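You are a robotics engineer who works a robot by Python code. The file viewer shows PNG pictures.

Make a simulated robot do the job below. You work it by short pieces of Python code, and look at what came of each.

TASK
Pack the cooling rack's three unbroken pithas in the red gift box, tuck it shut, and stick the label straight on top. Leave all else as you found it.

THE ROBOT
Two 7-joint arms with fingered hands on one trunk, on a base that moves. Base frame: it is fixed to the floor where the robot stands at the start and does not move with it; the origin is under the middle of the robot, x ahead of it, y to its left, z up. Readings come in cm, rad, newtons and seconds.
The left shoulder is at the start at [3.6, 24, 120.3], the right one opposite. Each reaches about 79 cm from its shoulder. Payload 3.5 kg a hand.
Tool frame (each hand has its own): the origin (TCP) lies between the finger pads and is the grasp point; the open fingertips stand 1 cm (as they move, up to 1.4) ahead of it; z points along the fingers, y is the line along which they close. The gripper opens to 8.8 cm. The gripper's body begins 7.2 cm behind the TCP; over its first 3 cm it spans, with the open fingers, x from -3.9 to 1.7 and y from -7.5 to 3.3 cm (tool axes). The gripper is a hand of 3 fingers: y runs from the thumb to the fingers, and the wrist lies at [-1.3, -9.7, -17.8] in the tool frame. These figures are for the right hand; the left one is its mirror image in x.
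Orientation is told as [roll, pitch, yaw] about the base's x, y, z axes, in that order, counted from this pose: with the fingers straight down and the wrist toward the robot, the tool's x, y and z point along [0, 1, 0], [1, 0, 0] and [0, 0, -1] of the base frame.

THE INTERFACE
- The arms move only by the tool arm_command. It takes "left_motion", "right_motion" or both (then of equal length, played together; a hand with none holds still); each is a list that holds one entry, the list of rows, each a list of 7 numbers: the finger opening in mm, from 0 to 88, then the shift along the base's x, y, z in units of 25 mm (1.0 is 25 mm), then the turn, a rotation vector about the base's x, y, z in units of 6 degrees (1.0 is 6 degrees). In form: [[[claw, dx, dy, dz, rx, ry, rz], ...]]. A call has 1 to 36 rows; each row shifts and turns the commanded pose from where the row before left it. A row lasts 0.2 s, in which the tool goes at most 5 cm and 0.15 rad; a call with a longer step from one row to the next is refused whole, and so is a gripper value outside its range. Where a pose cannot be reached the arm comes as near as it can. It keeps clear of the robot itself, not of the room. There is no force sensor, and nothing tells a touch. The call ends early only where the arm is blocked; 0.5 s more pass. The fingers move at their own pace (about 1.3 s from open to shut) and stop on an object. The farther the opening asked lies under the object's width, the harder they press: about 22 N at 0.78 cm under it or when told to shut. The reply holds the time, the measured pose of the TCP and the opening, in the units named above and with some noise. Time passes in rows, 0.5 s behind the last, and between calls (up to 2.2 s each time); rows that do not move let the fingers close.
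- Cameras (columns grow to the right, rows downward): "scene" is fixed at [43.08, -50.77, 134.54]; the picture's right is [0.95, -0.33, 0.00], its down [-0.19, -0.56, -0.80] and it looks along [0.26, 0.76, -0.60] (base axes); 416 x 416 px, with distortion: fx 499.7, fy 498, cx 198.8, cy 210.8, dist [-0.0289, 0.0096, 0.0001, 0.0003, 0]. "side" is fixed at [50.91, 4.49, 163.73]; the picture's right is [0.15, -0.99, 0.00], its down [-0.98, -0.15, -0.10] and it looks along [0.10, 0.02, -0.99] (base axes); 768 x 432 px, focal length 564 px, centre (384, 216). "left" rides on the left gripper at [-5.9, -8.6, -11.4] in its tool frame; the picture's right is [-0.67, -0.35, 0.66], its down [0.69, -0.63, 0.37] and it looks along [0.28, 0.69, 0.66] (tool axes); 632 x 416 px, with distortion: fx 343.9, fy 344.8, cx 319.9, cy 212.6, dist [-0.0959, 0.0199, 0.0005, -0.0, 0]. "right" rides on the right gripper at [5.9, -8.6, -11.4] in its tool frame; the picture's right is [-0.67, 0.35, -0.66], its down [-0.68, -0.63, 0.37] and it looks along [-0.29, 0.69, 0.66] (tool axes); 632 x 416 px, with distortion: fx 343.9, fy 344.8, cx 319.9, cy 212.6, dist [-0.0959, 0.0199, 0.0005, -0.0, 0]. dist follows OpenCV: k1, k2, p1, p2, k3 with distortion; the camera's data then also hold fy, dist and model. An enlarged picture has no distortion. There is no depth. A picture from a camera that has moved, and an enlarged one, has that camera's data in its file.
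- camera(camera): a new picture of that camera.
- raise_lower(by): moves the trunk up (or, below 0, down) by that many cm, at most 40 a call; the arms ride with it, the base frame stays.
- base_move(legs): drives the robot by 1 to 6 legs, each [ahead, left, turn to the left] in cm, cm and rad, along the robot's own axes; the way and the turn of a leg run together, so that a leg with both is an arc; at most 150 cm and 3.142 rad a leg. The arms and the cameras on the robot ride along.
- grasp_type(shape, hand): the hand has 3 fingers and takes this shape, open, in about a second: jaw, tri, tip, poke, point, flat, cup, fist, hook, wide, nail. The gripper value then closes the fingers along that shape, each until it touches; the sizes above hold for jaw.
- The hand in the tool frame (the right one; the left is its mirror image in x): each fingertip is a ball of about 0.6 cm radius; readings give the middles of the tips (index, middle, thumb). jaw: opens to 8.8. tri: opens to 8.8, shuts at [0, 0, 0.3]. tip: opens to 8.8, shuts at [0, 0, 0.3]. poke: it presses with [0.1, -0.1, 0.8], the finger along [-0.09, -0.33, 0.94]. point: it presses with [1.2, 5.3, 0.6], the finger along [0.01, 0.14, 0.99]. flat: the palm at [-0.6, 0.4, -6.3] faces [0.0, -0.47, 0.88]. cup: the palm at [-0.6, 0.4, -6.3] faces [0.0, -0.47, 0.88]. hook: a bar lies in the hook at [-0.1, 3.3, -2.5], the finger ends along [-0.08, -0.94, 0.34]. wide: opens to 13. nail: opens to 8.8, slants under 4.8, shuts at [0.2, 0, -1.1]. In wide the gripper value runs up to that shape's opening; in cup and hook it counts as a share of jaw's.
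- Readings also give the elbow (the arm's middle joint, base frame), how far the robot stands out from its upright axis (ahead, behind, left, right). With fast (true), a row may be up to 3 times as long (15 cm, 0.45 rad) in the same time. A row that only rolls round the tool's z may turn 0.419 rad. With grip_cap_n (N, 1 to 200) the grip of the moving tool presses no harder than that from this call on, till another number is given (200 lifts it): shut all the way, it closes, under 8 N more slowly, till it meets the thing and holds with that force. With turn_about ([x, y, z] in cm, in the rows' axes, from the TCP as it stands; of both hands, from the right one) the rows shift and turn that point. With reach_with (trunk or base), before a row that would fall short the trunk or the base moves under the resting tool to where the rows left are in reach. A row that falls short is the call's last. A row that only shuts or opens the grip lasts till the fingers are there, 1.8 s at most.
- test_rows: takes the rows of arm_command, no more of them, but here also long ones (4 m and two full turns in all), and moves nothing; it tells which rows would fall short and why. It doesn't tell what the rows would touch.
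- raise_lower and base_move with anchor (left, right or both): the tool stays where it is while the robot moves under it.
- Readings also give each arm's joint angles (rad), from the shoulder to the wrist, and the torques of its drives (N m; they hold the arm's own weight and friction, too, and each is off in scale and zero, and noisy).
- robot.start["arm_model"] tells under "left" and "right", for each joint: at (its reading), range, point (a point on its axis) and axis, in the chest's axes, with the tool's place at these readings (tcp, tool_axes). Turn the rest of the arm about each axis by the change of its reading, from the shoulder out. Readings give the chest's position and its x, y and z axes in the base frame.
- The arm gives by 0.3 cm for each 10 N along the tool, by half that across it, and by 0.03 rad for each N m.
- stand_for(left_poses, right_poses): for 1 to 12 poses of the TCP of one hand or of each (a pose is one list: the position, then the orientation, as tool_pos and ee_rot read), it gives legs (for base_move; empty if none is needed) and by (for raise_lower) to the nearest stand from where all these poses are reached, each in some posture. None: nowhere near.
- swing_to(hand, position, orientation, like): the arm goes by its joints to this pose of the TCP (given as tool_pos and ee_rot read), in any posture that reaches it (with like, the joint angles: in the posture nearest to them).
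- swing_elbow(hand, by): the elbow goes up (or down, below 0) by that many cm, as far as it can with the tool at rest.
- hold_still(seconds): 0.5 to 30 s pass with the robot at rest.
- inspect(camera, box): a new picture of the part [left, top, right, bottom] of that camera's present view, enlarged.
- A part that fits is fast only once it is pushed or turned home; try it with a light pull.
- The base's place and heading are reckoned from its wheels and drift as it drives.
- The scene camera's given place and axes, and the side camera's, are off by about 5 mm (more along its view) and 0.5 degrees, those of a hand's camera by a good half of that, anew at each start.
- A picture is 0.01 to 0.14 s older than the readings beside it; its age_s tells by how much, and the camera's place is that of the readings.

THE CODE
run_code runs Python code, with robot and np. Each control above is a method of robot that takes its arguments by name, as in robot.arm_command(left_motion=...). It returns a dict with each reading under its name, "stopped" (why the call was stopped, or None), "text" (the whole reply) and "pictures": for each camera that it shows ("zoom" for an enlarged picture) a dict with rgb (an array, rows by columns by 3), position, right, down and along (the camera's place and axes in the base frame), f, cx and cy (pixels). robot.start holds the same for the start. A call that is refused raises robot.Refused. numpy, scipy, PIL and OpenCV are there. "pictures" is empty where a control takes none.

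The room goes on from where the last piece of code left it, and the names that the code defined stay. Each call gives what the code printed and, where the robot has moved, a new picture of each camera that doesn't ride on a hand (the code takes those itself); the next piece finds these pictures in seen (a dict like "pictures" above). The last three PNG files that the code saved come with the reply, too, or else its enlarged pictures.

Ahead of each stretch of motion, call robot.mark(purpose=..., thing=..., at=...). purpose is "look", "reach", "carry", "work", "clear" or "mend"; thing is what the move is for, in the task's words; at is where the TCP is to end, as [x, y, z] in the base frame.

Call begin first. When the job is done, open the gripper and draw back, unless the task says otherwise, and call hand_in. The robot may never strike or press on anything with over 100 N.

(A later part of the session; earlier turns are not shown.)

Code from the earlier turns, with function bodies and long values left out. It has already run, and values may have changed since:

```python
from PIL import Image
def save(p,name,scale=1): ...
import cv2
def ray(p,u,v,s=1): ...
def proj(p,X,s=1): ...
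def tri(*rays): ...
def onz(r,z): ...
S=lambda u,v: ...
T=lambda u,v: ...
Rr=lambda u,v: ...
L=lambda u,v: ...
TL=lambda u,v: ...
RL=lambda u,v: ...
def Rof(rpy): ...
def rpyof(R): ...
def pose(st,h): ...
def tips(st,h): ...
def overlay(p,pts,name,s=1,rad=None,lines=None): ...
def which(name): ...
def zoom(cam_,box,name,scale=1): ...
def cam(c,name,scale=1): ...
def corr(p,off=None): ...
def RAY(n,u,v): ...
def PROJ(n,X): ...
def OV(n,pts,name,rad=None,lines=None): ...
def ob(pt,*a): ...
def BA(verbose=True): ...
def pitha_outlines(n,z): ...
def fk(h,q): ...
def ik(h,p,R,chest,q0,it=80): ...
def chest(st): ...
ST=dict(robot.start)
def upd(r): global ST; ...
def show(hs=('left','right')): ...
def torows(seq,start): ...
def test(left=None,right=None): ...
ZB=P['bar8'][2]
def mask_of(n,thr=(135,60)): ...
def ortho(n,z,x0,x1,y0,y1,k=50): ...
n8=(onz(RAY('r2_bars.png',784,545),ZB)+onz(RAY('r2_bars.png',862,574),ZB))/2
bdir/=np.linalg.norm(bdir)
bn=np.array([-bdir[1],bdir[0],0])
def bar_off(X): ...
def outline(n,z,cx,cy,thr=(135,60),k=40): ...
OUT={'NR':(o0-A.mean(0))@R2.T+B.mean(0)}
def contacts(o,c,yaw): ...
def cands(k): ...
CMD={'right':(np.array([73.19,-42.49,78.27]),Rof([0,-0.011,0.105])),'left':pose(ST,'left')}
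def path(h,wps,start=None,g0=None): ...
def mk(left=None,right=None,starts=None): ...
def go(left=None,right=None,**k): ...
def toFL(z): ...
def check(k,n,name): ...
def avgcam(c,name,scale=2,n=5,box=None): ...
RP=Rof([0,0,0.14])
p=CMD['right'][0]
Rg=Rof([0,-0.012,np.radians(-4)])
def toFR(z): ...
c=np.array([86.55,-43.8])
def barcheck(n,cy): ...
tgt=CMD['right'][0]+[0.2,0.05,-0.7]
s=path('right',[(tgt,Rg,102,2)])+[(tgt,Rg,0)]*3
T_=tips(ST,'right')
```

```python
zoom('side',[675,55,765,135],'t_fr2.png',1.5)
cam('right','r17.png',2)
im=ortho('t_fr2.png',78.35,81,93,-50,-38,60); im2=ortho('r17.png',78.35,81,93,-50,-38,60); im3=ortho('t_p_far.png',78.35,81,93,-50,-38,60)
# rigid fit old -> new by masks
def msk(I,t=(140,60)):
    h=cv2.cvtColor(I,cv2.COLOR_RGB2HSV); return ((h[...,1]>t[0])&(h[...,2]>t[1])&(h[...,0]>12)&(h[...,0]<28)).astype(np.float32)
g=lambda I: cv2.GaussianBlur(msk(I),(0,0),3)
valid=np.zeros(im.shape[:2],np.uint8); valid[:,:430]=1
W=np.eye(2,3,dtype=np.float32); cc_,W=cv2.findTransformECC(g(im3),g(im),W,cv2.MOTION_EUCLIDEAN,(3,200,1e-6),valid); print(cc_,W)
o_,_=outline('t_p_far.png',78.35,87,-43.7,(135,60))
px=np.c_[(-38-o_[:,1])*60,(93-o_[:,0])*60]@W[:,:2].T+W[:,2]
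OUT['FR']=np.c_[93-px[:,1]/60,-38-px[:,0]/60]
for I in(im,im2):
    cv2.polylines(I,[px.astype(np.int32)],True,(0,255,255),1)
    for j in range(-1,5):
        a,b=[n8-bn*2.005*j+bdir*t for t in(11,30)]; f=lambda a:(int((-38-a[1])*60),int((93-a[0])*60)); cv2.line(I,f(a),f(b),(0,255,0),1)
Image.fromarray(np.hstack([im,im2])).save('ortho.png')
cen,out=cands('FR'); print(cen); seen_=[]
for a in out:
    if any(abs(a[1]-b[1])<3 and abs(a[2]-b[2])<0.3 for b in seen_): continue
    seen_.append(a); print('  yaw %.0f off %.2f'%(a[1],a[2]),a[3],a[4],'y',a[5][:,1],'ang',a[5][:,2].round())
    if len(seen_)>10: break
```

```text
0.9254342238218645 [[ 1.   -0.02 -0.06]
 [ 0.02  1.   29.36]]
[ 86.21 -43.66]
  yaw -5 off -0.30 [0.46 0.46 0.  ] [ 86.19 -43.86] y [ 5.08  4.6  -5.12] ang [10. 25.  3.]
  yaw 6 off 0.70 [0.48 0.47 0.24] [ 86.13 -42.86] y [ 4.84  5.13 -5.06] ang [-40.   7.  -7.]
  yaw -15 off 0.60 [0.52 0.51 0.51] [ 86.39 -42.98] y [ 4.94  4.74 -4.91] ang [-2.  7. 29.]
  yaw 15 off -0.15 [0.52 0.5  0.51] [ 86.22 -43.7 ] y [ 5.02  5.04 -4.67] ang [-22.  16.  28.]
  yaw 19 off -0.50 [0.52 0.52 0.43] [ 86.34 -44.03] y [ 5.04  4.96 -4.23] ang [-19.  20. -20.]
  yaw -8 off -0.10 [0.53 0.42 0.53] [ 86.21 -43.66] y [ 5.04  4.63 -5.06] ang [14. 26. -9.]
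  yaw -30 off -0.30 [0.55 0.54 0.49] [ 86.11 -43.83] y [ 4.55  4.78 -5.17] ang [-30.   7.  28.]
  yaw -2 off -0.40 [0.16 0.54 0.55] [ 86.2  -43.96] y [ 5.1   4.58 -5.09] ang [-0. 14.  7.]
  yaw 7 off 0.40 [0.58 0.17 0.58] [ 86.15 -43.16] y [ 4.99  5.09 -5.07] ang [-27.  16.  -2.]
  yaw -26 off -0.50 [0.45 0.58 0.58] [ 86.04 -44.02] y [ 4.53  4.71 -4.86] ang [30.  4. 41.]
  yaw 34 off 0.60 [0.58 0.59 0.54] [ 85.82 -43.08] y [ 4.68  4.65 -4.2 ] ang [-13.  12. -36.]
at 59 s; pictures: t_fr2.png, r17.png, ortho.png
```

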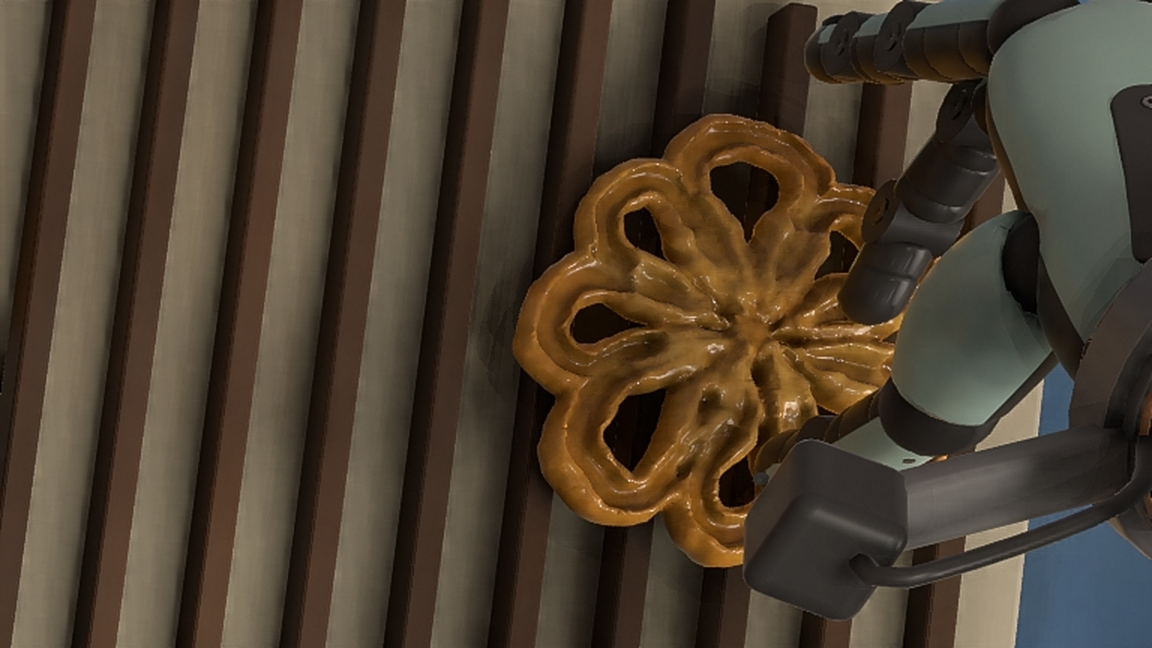

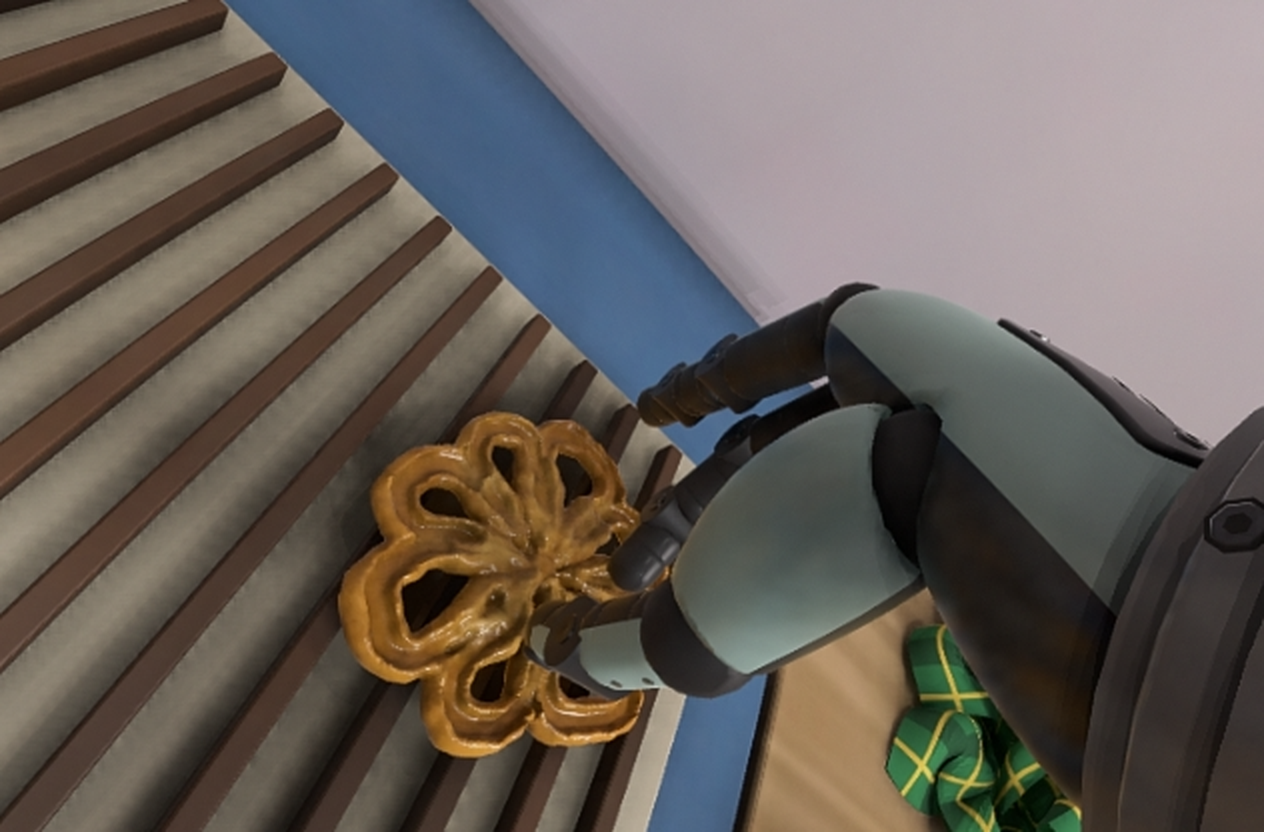

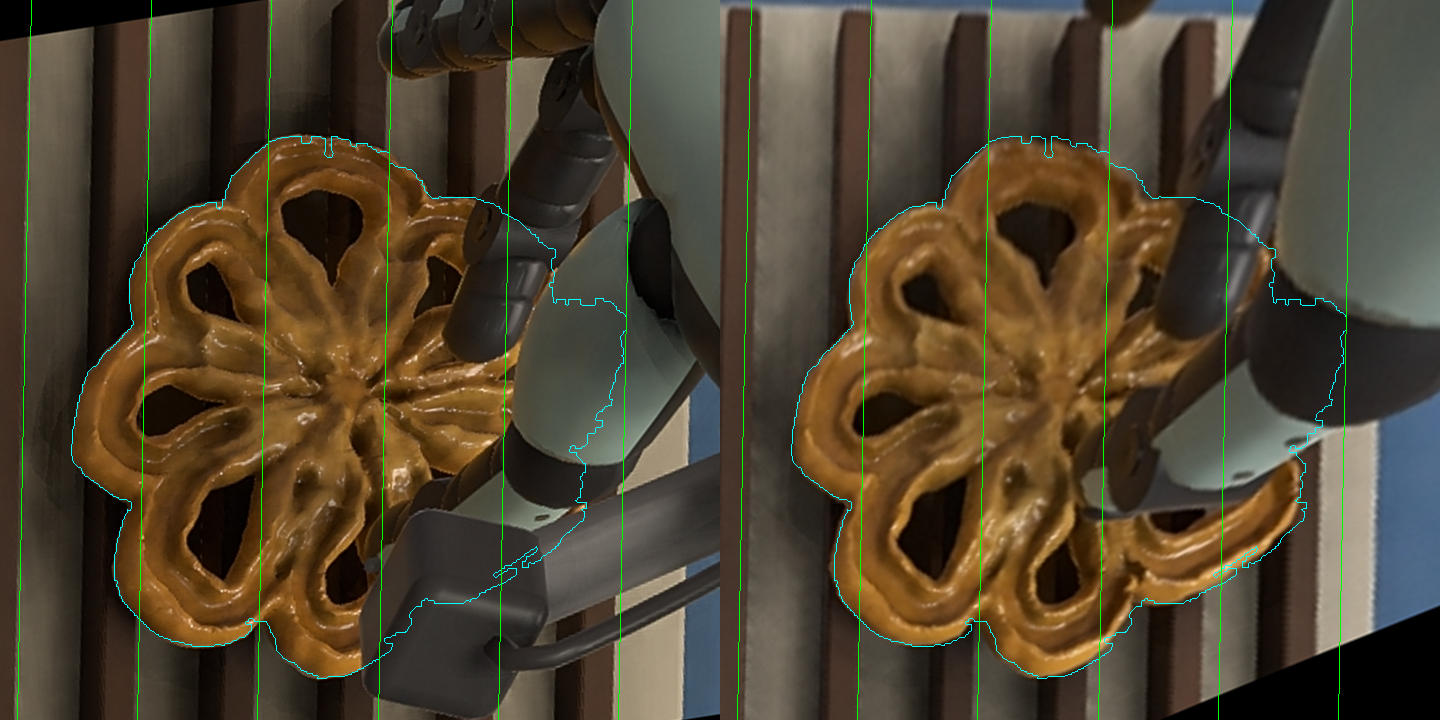

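```python
for yaw,off in [(19,-0.5),(20,-0.5),(21,-0.55),(22,-0.6),(18,-0.45),(20,-0.6)]:
    a=min(out,key=lambda a:abs(a[1]-yaw)+10*abs(a[2]-off)); print(yaw,off,a[3],a[4],a[5][:,1],a[5][:,2].round())
Rg=Rof([0,-0.025,np.radians(19.5)]); c=np.array([86.62,-43.88])
s=path('right',[(np.r_[c,80.7],Rg,100,4)],g0=100)+[(np.r_[c,80.7],Rg,100)]
s+=path('right',[(np.r_[c,78.25],Rg,100,3)],start=(np.r_[c,80.7],Rg),g0=100)
test(right=s)
```

```text
19 -0.5 [0.52 0.52 0.43] [ 86.34 -44.03] [ 5.04  4.96 -4.23] [-19.  20. -20.]
20 -0.5 [0.48 0.57 0.5 ] [ 86.35 -44.03] [ 5.01  4.97 -4.27] [-27.  19. -20.]
21 -0.55 [0.45 0.58 0.57] [ 86.37 -44.08] [ 4.99  4.95 -4.32] [-30.  17. -23.]
22 -0.6 [0.43 0.59 0.6 ] [ 86.4  -44.12] [ 4.97  4.94 -4.38] [-33.  31. -18.]
18 -0.45 [0.54 0.49 0.31] [ 86.32 -43.99] [ 5.05  4.97 -4.32] [-16.  18.  40.]
20 -0.6 [0.53 0.52 0.56] [ 86.38 -44.13] [ 5.05  4.93 -4.31] [-16.  20. -22.]
right_motion 8 max step 1.0 max turn 0.103
right hand would fall short: row 4, 6, 7, 8 (row 4: the arm is stretched; short by 0.2 cm and 0.087 rad; the last pose is in reach with the trunk moved by -10.0 cm; with reach_with the robot looks for a place from which the rows are in reach)
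right fingertips at the last pose, as now bent (base frame): [[90.2, -42.1, 77.9], [87.1, -44.7, 77.9], [86.3, -44.1, 78.0]]
at 61 s; pictures: scene, side
```

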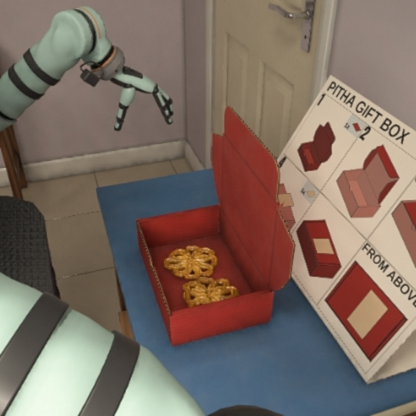

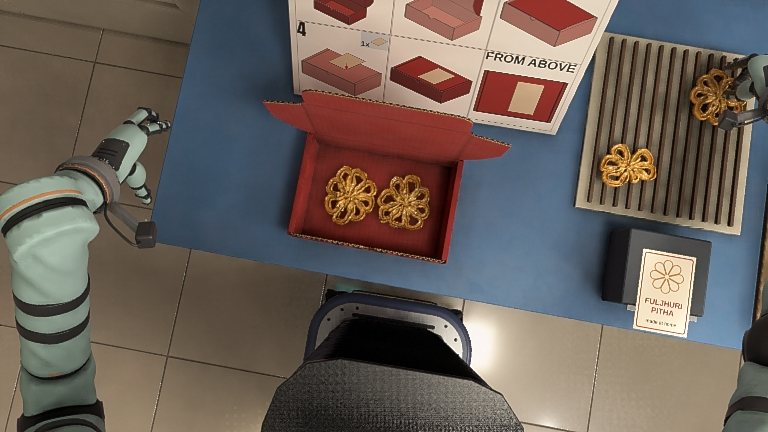

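```python
robot.mark(purpose='mend',thing='far right pitha',at=[86.7,-43.85,78.35])
r=upd(robot.raise_lower(by=-8,anchor='both')); show()
print(CMD)
CMD['left']=pose(ST,'left'); CMD['right']=pose(ST,'right')
Rg=Rof([0,-0.016,np.radians(19)]); c=np.array([86.65,-43.83])
s=path('right',[(np.r_[c,80.5],Rg,96,5)],g0=96)+[(np.r_[c,80.5],Rg,96)]*2
s+=path('right',[(np.r_[c,79.2],Rg,96,2)],start=(np.r_[c,80.5],Rg),g0=96)
test(right=s); go(right=s); T_=tips(ST,'right'); print(T_,[round(bar_off(x),2) for x in T_])
cam('right','r18.png',2); barcheck('r18.png',-42)
```

```text
left [60.96, 35.62, 92.29] [0.003, 0.0, -0.005] w 8.78 q [ 0.11  0.81  0.42  2.44  1.62 -2.17  1.16] elb [31.63, 46.15, 91.38] tips [[-0.51, 4.94, 0.28], [0.87, 4.98, 0.27], [0.01, -5.04, 0.12]]
right [86.74, -43.77, 80.66] [-0.004, -0.016, -0.068] w 1.78 q [ 0.78  0.9  -0.34  1.16  1.17 -1.15  0.5 ] elb [47.58, -44.2, 98.36] tips [[0.44, 4.41, 0.41], [-1.0, 0.39, 0.28], [0.11, 0.0, 0.12]]
t 62.7 stopped None chest [25.15, -0.2, 112.31] [0.9852, -0.005, -0.1711] base [22.77, -0.03, -0.009]
{'right': (array([ 86.55, -43.75,  80.5 ]), array([[ 0.07,  1.  ,  0.01],
       [ 1.  , -0.07, -0.  ],
       [ 0.  ,  0.01, -1.  ]])), 'left': (array([60.96, 35.63, 92.19]), array([[ 0.,  1.,  0.],
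       [ 1., -0.,  0.],
       [ 0.,  0., -1.]]))}
right_motion 9 max step 0.65 max turn 0.08
every row is in reach
right fingertips at the last pose, as now bent (base frame): [[90.6, -42.0, 78.7], [87.2, -44.6, 78.7], [86.6, -43.8, 78.9]]
right err [ 0.09  0.01 -0.27] [0.14 0.29 0.08]
right [86.74, -43.82, 78.93] [0.004, -0.012, 0.333] w 9.71 q [ 0.83  0.86 -0.28  0.91  1.53 -1.15 -0.21] elb [49.54, -43.48, 98.62] tips [[0.55, 5.33, 0.01], [-0.9, 5.39, 0.11], [0.05, -5.38, -0.06]]
t 65.0 stopped None chest [25.19, -0.21, 112.31] [0.9852, -0.0049, -0.1715] base [22.77, -0.03, -0.009]
[[ 91.6  -41.56  78.99]
 [ 92.13 -42.91  78.88]
 [ 81.64 -45.53  78.93]] [np.float64(0.94), np.float64(-0.4), np.float64(0.78)]
at 65 s; pictures: scene, side, r18.png, ortho.png
```

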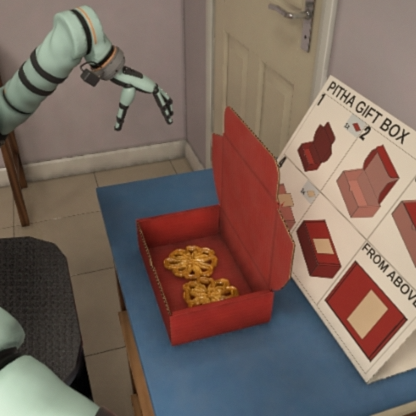

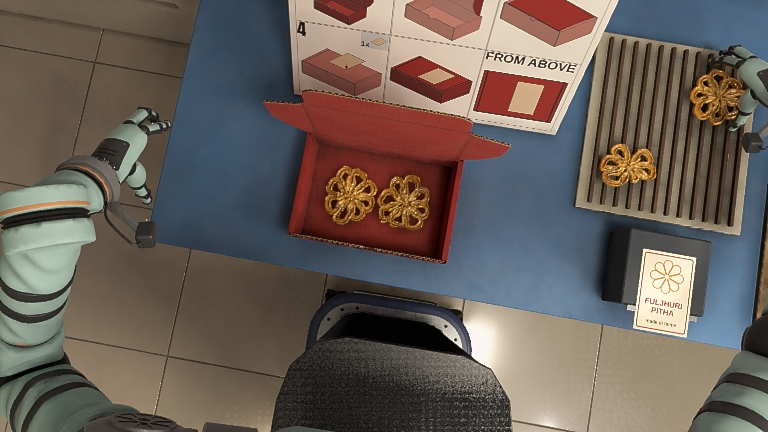

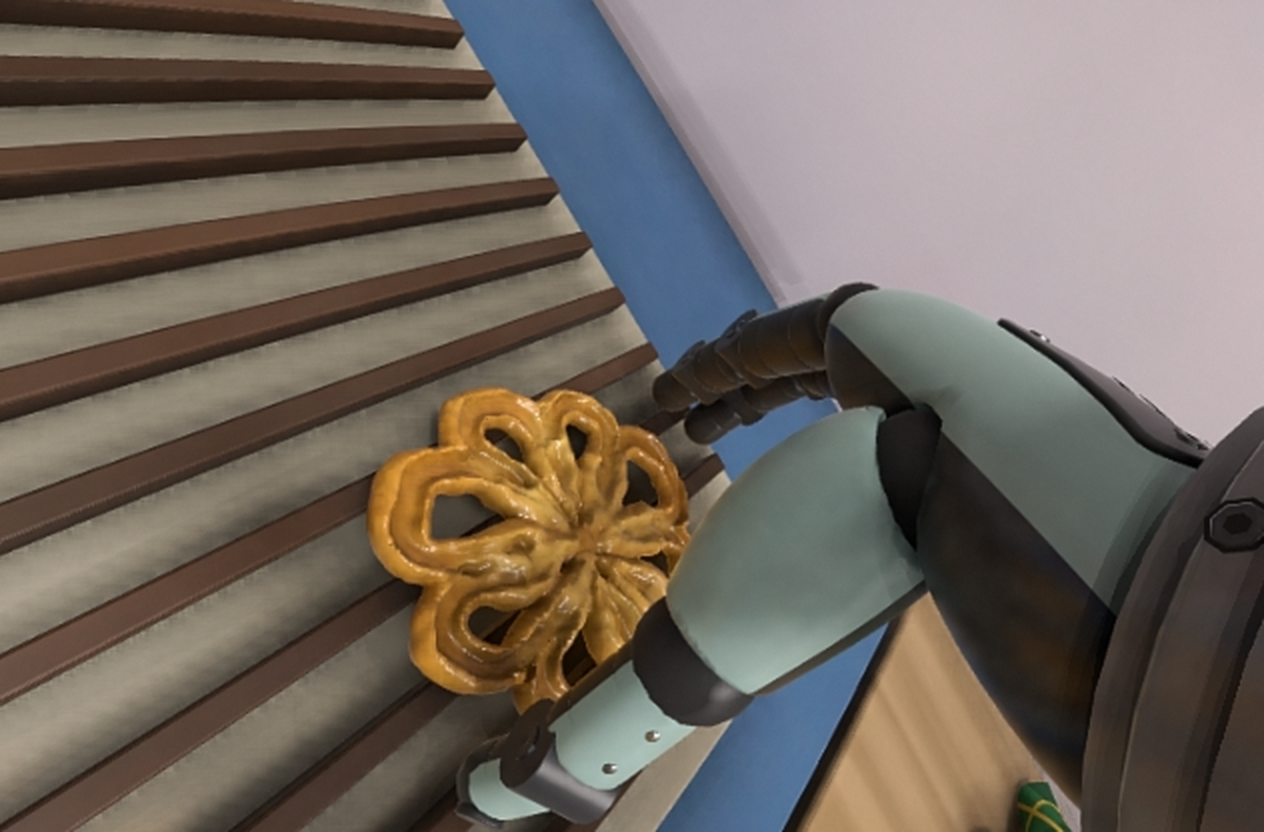

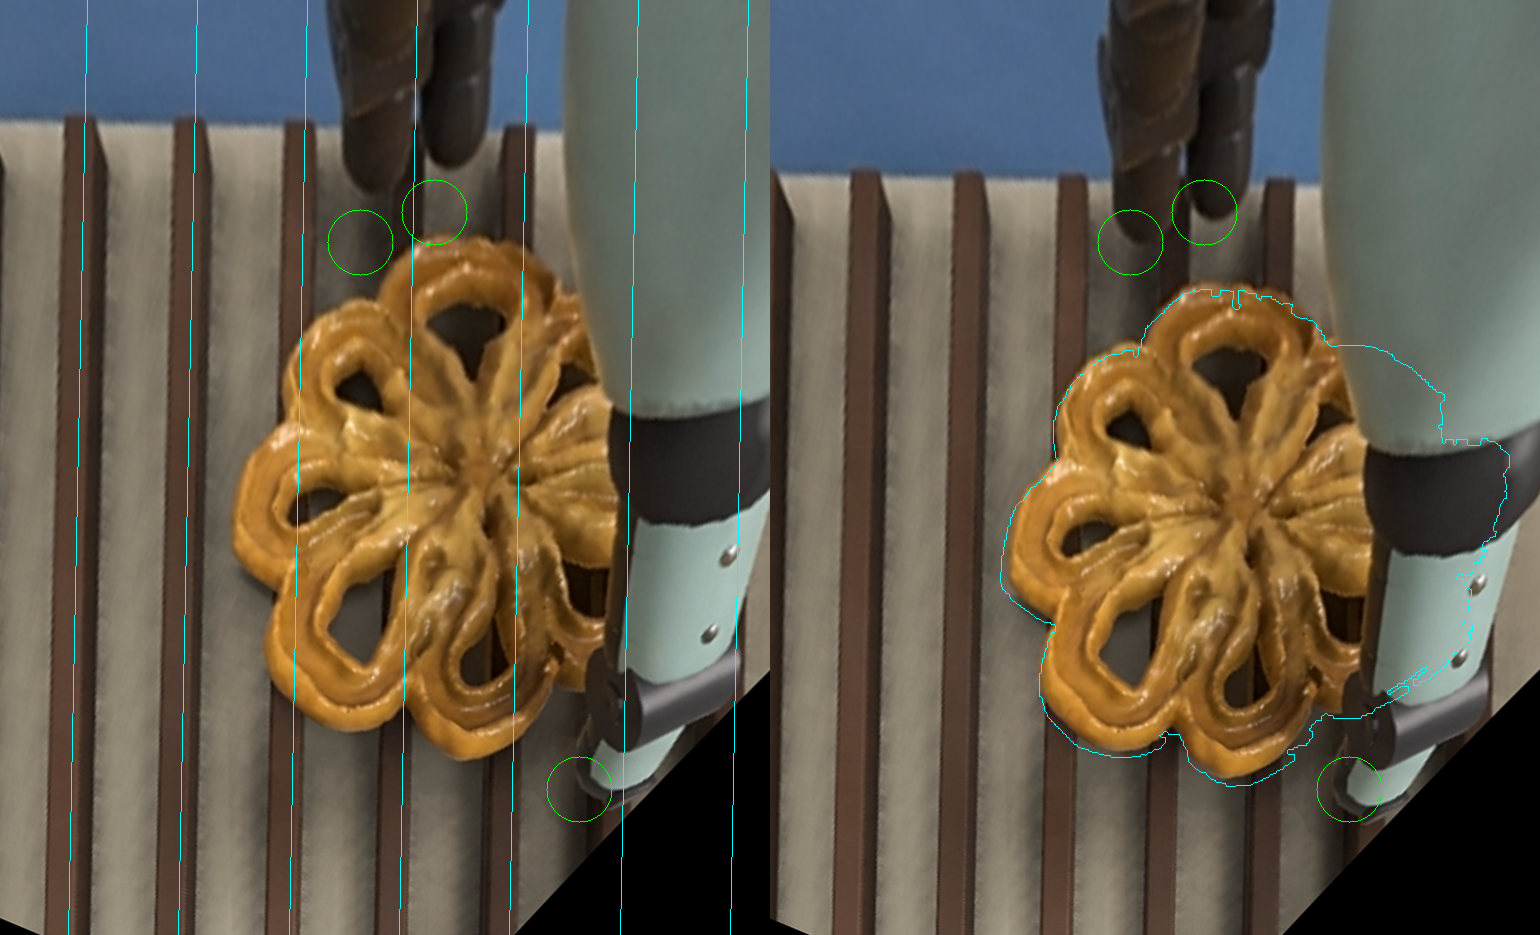

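```python
CMD['right']=(np.array([86.6,-43.82,79.02]),Rof([0.002,-0.013,0.332]))
tgt=np.array([86.5,-43.8,78.28])
s=path('right',[(tgt,Rg,92,2)])+[(tgt,Rg,0)]*5
go(right=s,grip_cap_n=4); T_=tips(ST,'right'); print(T_)
cam('right','r19.png',2)
```

```text
right err [0.02 0.   0.36] [0.03 0.25 0.08]
right [86.52, -43.8, 78.64] [0.002, -0.012, 0.333] w 7.98 q [ 0.83  0.85 -0.28  0.91  1.53 -1.14 -0.22] elb [49.37, -43.15, 98.39] tips [[0.4, 4.3, 0.45], [-0.89, 4.42, 0.37], [-0.01, -4.46, 0.25]]
t 67.0 stopped None chest [25.12, -0.08, 112.35] [0.9853, -0.0051, -0.1706] base [22.77, -0.03, -0.009]
[[ 90.46 -42.01  78.24]
 [ 90.99 -43.19  78.32]
 [ 82.31 -45.27  78.34]]
at 67 s; pictures: scene, side, r19.png
```

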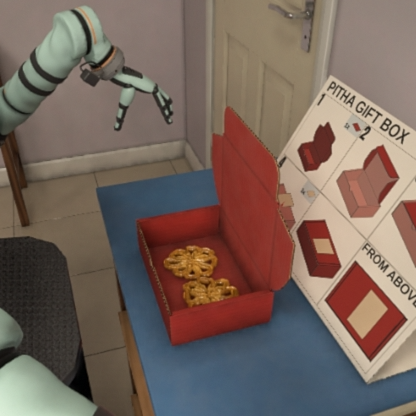

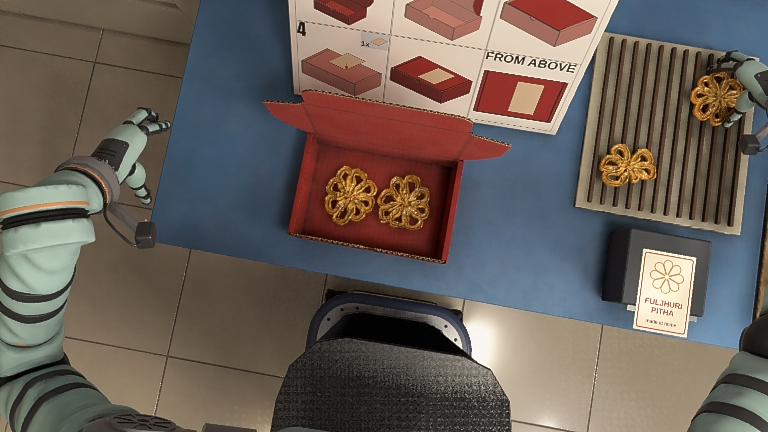

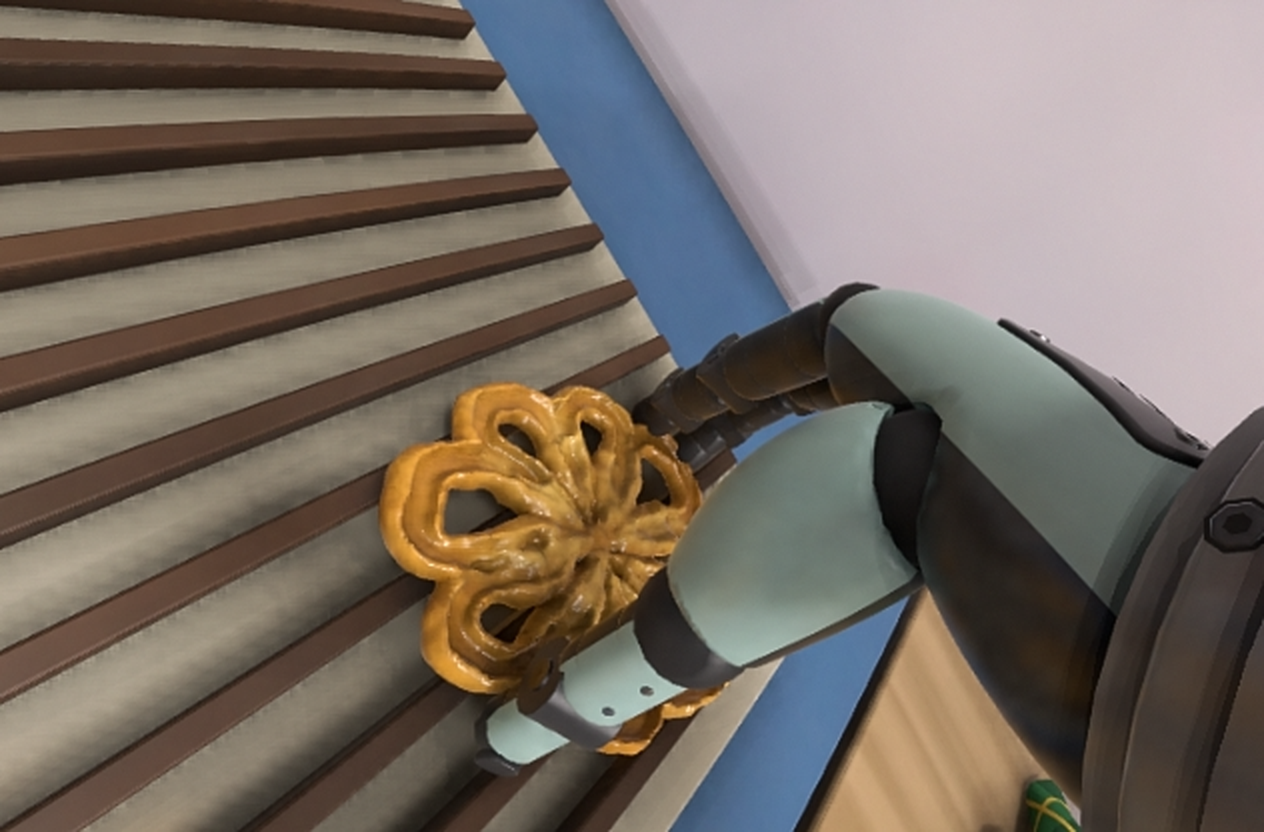

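```python
Rg=Rof([0,-0.024,np.radians(19)]); tgt=np.array([86.55,-43.78,78.02])
s=[(CMD['right'][0],Rg,88),(tgt,Rg,88),(tgt,Rg,88)]+[(tgt,Rg,0)]*4
go(right=s,grip_cap_n=4); T_=tips(ST,'right'); print(T_)
cam('right','r20.png',1.5)
if T_[:,2].max()<78.25 and ST['right_width']>7.2:
    robot.mark(purpose='carry',thing='far right pitha',at=[62.6,6.9,78.6])
    go(right=path('right',[(tgt+[-0.2,0,2.4],Rg,0,4)]))
    cam('right','r21.png',1.5)
```

```text
right err [0.06 0.08 0.63] [-0.35  0.12 -0.04]
right [86.61, -43.7, 78.65] [-0.005, -0.02, 0.331] w 7.11 q [ 0.83  0.85 -0.28  0.91  1.52 -1.13 -0.22] elb [49.05, -43.01, 98.23] tips [[0.54, 3.91, 0.3], [-0.88, 4.02, 0.33], [-0.1, -4.77, 0.18]]
t 68.9 stopped None chest [25.08, -0.03, 112.35] [0.9854, -0.0049, -0.1702] base [22.77, -0.03, -0.009]
[[ 90.14 -41.92  78.43]
 [ 90.7  -43.23  78.4 ]
 [ 82.14 -45.34  78.38]]
at 69 s; pictures: scene, side, r20.png
```

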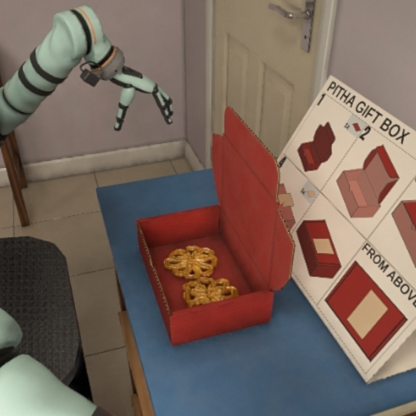

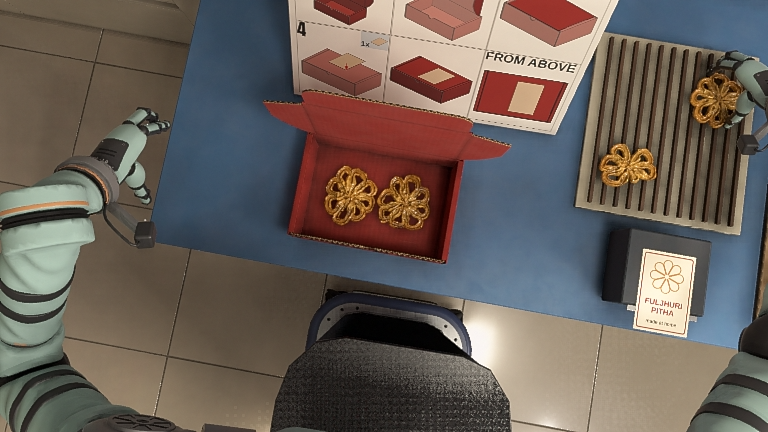

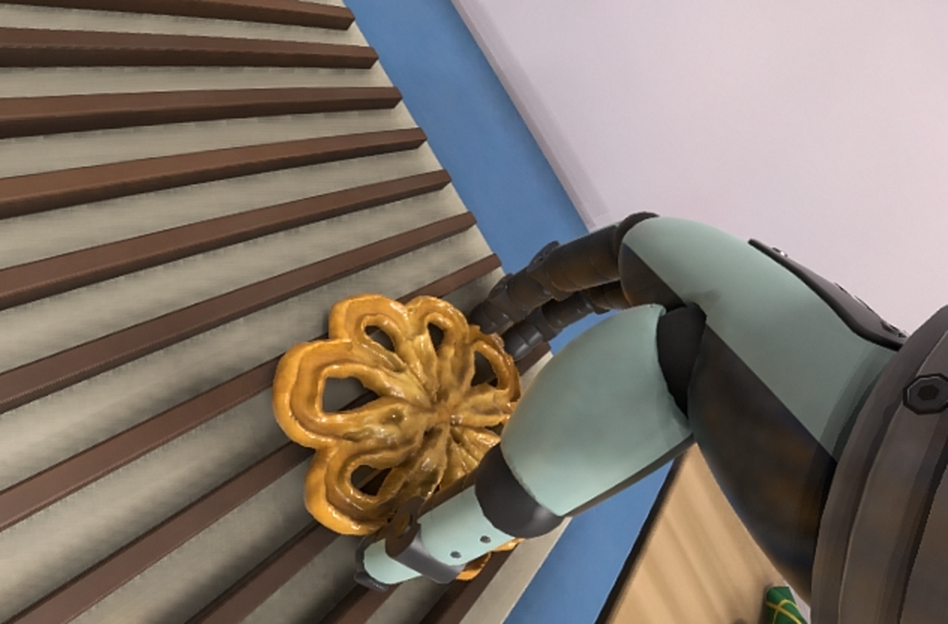

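```python
robot.mark(purpose='carry',thing='far right pitha',at=[62.6,6.9,78.6])
s=[(tgt+[0,0,0.35],Rg,0),(tgt+[0,0,0.55],Rg,0),(tgt+[0,0,0.7],Rg,0),(tgt+[0,0,1.0],Rg,0),(tgt+[0,0,1.5],Rg,0),(tgt+[0,0,2.1],Rg,0),(tgt+[0,0,2.6],Rg,0)]
go(right=s); cam('right','r21.png',1.5)
```

```text
right err [ 0.   -0.24  0.  ] [-0.26  0.21  0.08]
right [86.55, -44.02, 80.62] [-0.003, -0.019, 0.333] w 6.76 q [ 0.83  0.89 -0.28  0.97  1.53 -1.18 -0.16] elb [48.74, -43.91, 99.0] tips [[0.49, 3.62, 0.33], [-0.99, 3.9, 0.27], [-0.02, -4.45, 0.27]]
t 70.8 stopped None chest [25.23, -0.25, 112.39] [0.9852, -0.0049, -0.1714] base [22.77, -0.03, -0.009]
at 71 s; pictures: scene, side, r21.png
```

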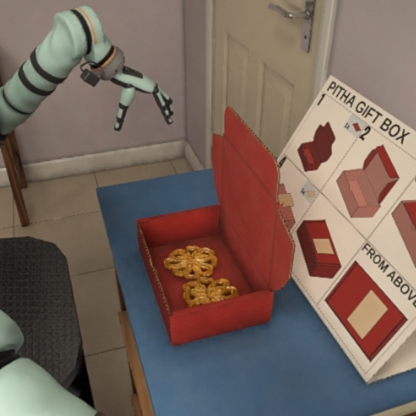

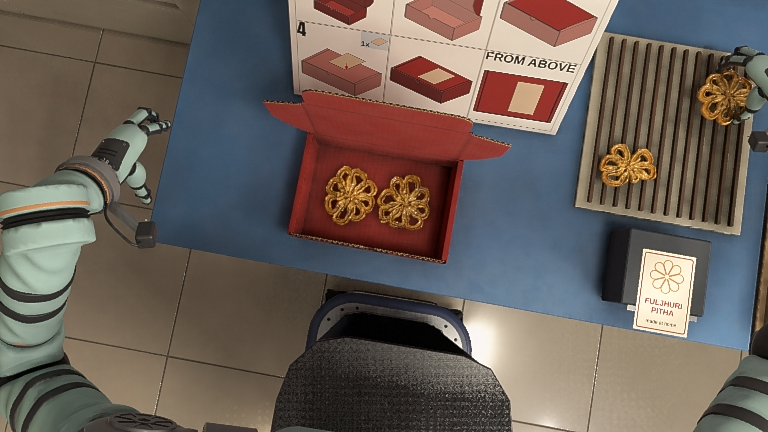

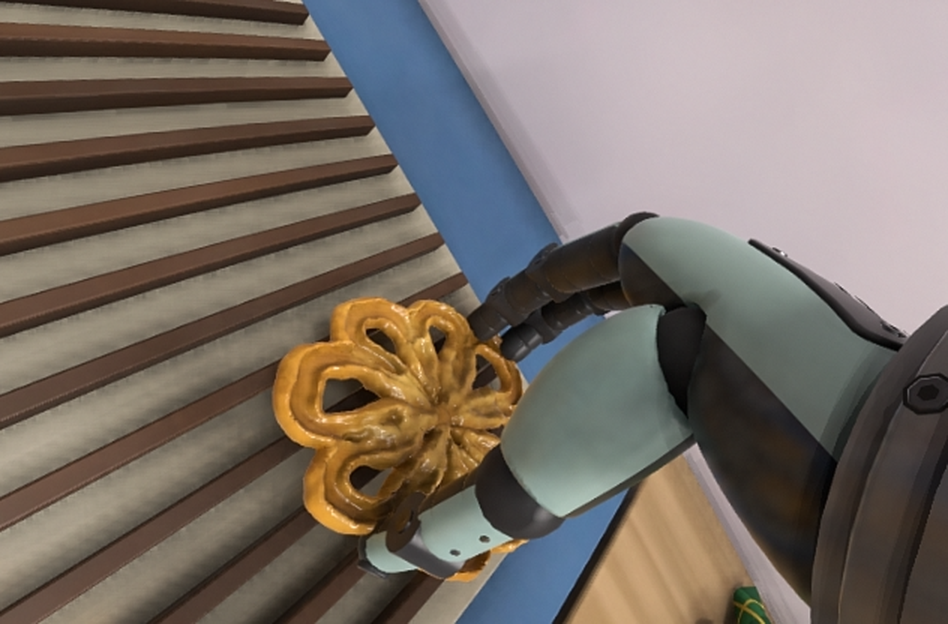

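```python
RP=Rof([0,-0.015,0.33])
s=path('right',[([83,-42,86],Rof([0,-0.02,0.33]),0,4),([70,-31,89],RP,0,5),([62,-14,89.5],RP,0,6),([62,3,88],RP,0,5),([62.6,6.7,84.3],RP,0,2),([62.7,6.7,80.3],None,0,3)])
q=ST['right_joint angles']
for p_,R_,g_ in s[::3]:
    q,e,pts=ik('right',p_,R_,chest(ST),q); print(p_,q,pts[3])
test(right=s); go(right=s)
cam('right','r22.png',2); zoom('side',[270,120,480,280],'t_b22.png',1.6)
```

```text
[ 86.24 -43.64  81.3 ] [ 0.81  0.9  -0.28  1.01  1.53 -1.19 -0.13] [ 48.62 -44.41  98.96]
[ 83. -42.  86.] [ 0.71  1.03 -0.26  1.33  1.57 -1.28  0.13] [ 45.41 -47.55 100.15]
[ 75.23 -36.3   88.24] [ 0.49  1.18 -0.21  1.83  1.51 -1.3   0.51] [ 39.69 -50.97 101.51]
[ 68.17 -28.46  89.14] [ 0.41  1.23 -0.25  2.23  1.38 -1.39  0.93] [ 38.   -51.78 102.21]
[ 63.28 -20.07  89.44] [ 0.58  1.12 -0.47  2.47  1.29 -1.68  1.36] [ 41.89 -49.5  100.21]
[ 62.   -10.62  89.44] [ 0.86  0.83 -0.79  2.47  1.29 -2.06  1.77] [ 49.9  -41.88  97.25]
[62.    0.26 88.52] [ 1.05  0.48 -1.    2.25  1.27 -2.26  2.01] [ 55.11 -30.95  95.95]
[62.6  6.7 84.3] [ 1.05  0.28 -1.11  2.01  1.05 -2.12  1.94] [ 54.73 -25.36  94.12]
[62.7  6.7 80.3] [ 1.01  0.3  -1.19  1.94  0.91 -1.97  1.88] [ 53.81 -26.05  93.03]
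right_motion 25 max step 4.04 max turn 0.001
every row is in reach
right fingertips at the last pose, as now bent (base frame): [[65.9, 8.3, 80.1], [66.7, 7.1, 80.1], [58.5, 5.2, 80.1]]
right err [ 0.09  0.03 -0.02] [-0.15  0.25  0.11]
right [62.79, 6.73, 80.28] [-0.001, -0.01, 0.332] w 6.67 q [ 1.02  0.3  -1.18  1.96  0.93 -1.98  1.89] elb [53.81, -25.98, 92.82] tips [[0.5, 3.53, 0.29], [-0.91, 3.94, 0.33], [-0.1, -4.47, 0.19]]
t 76.9 stopped None chest [25.19, 0.02, 112.22] [0.985, -0.0052, -0.1726] base [22.77, -0.03, -0.009]
at 77 s; pictures: scene, side, r22.png, t_b22.png
```

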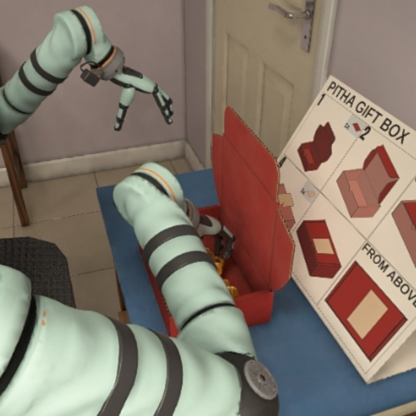

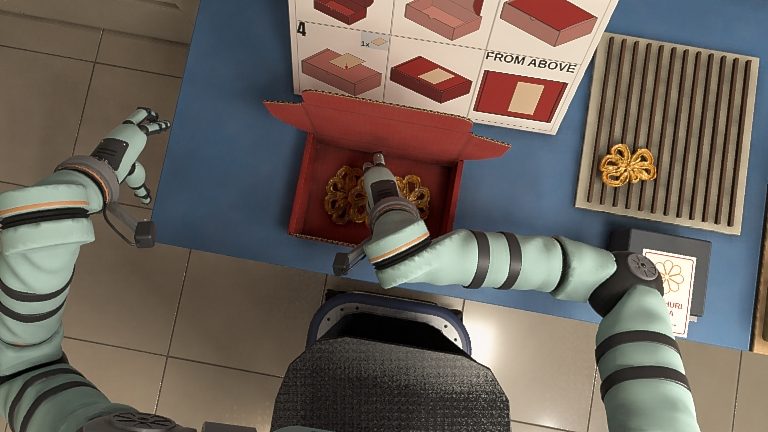

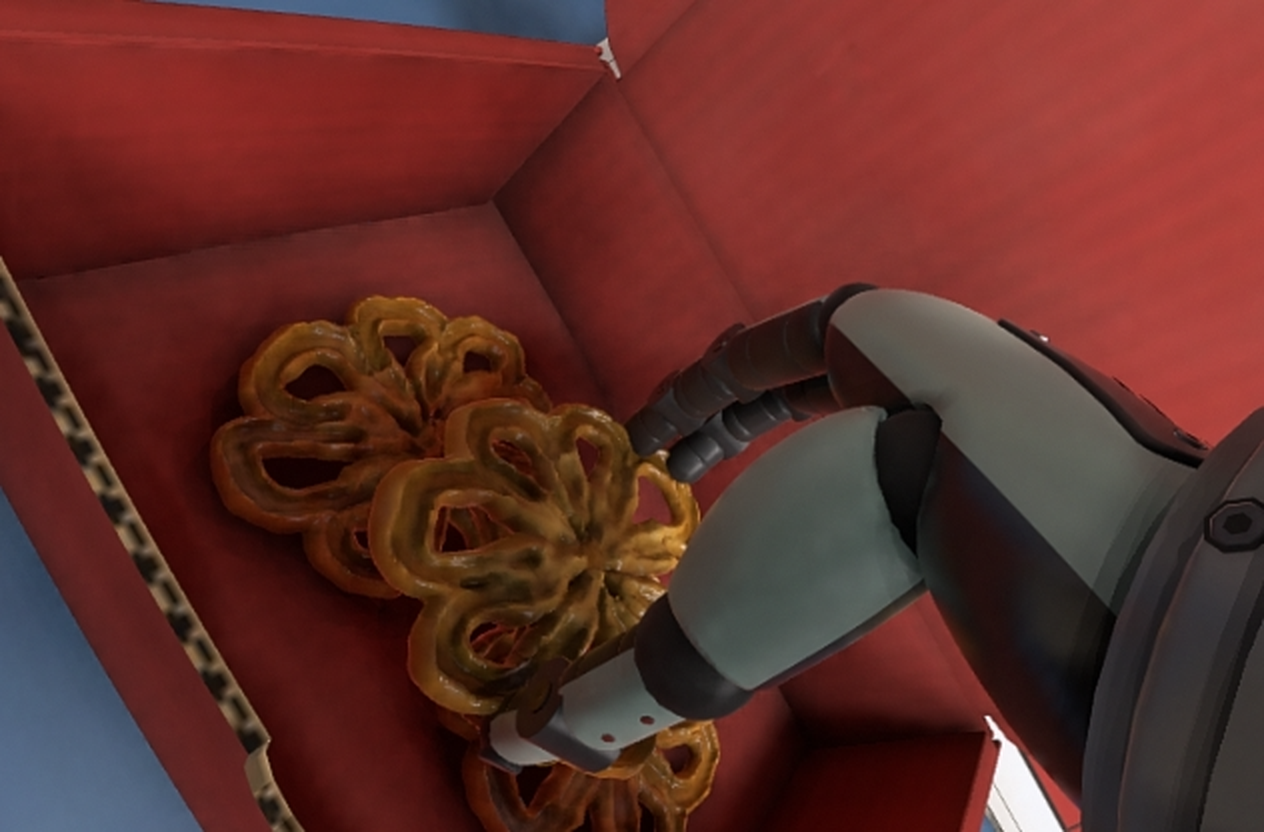

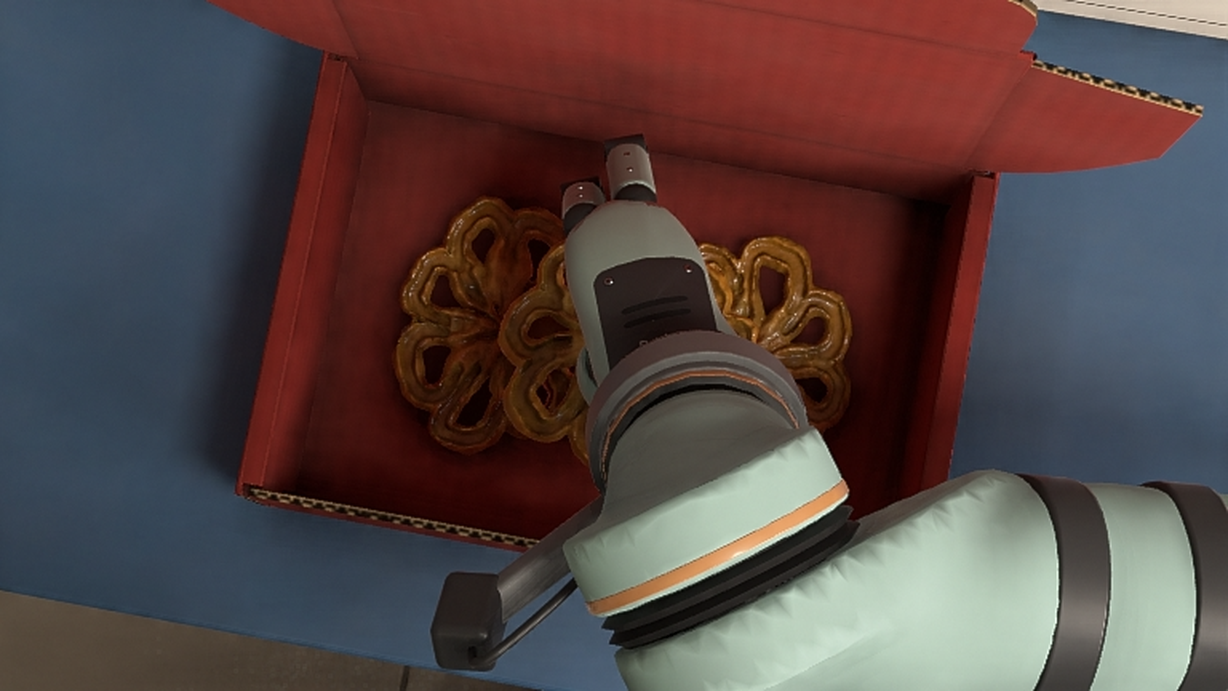

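```python
go(right=path('right',[([62.95,6.7,79.35],RP,0,2),([62.95,6.7,78.92],RP,0,2)]))
robot.mark(purpose='clear',thing='far right pitha',at=[61.5,5,88])
p=CMD['right'][0]
go(right=[(p,RP,86),(p,RP,86)]+path('right',[(p+[-0.2,0,2.5],RP,86,2),([61.5,5,88],RP,86,3)],g0=86))
cam('right','r23.png',2)
```

```text
right err [-0.03 -0.1   0.15] [-0.15  0.25  0.11]
right [62.92, 6.6, 79.07] [-0.001, -0.01, 0.332] w 6.67 q [ 1.    0.31 -1.2   1.93  0.88 -1.93  1.86] elb [53.56, -26.31, 92.62] tips [[0.5, 3.53, 0.29], [-0.91, 3.94, 0.33], [-0.1, -4.47, 0.19]]
t 78.2 stopped None chest [25.19, 0.02, 112.22] [0.985, -0.0052, -0.1726] base [22.77, -0.03, -0.009]
right err [0.35 0.05 0.25] [-0.09  0.27  0.11]
right [61.85, 5.05, 88.25] [0.0, -0.01, 0.332] w 8.1 q [ 1.08  0.31 -1.02  2.13  1.26 -2.33  2.05] elb [55.26, -25.73, 95.12] tips [[0.47, 4.7, 0.27], [-1.09, 4.95, 0.3], [0.02, -4.94, 0.06]]
t 84.8 stopped None chest [25.18, 0.02, 112.23] [0.985, -0.0052, -0.1724] base [22.77, -0.03, -0.009]
at 85 s; pictures: scene, side, r23.png
```

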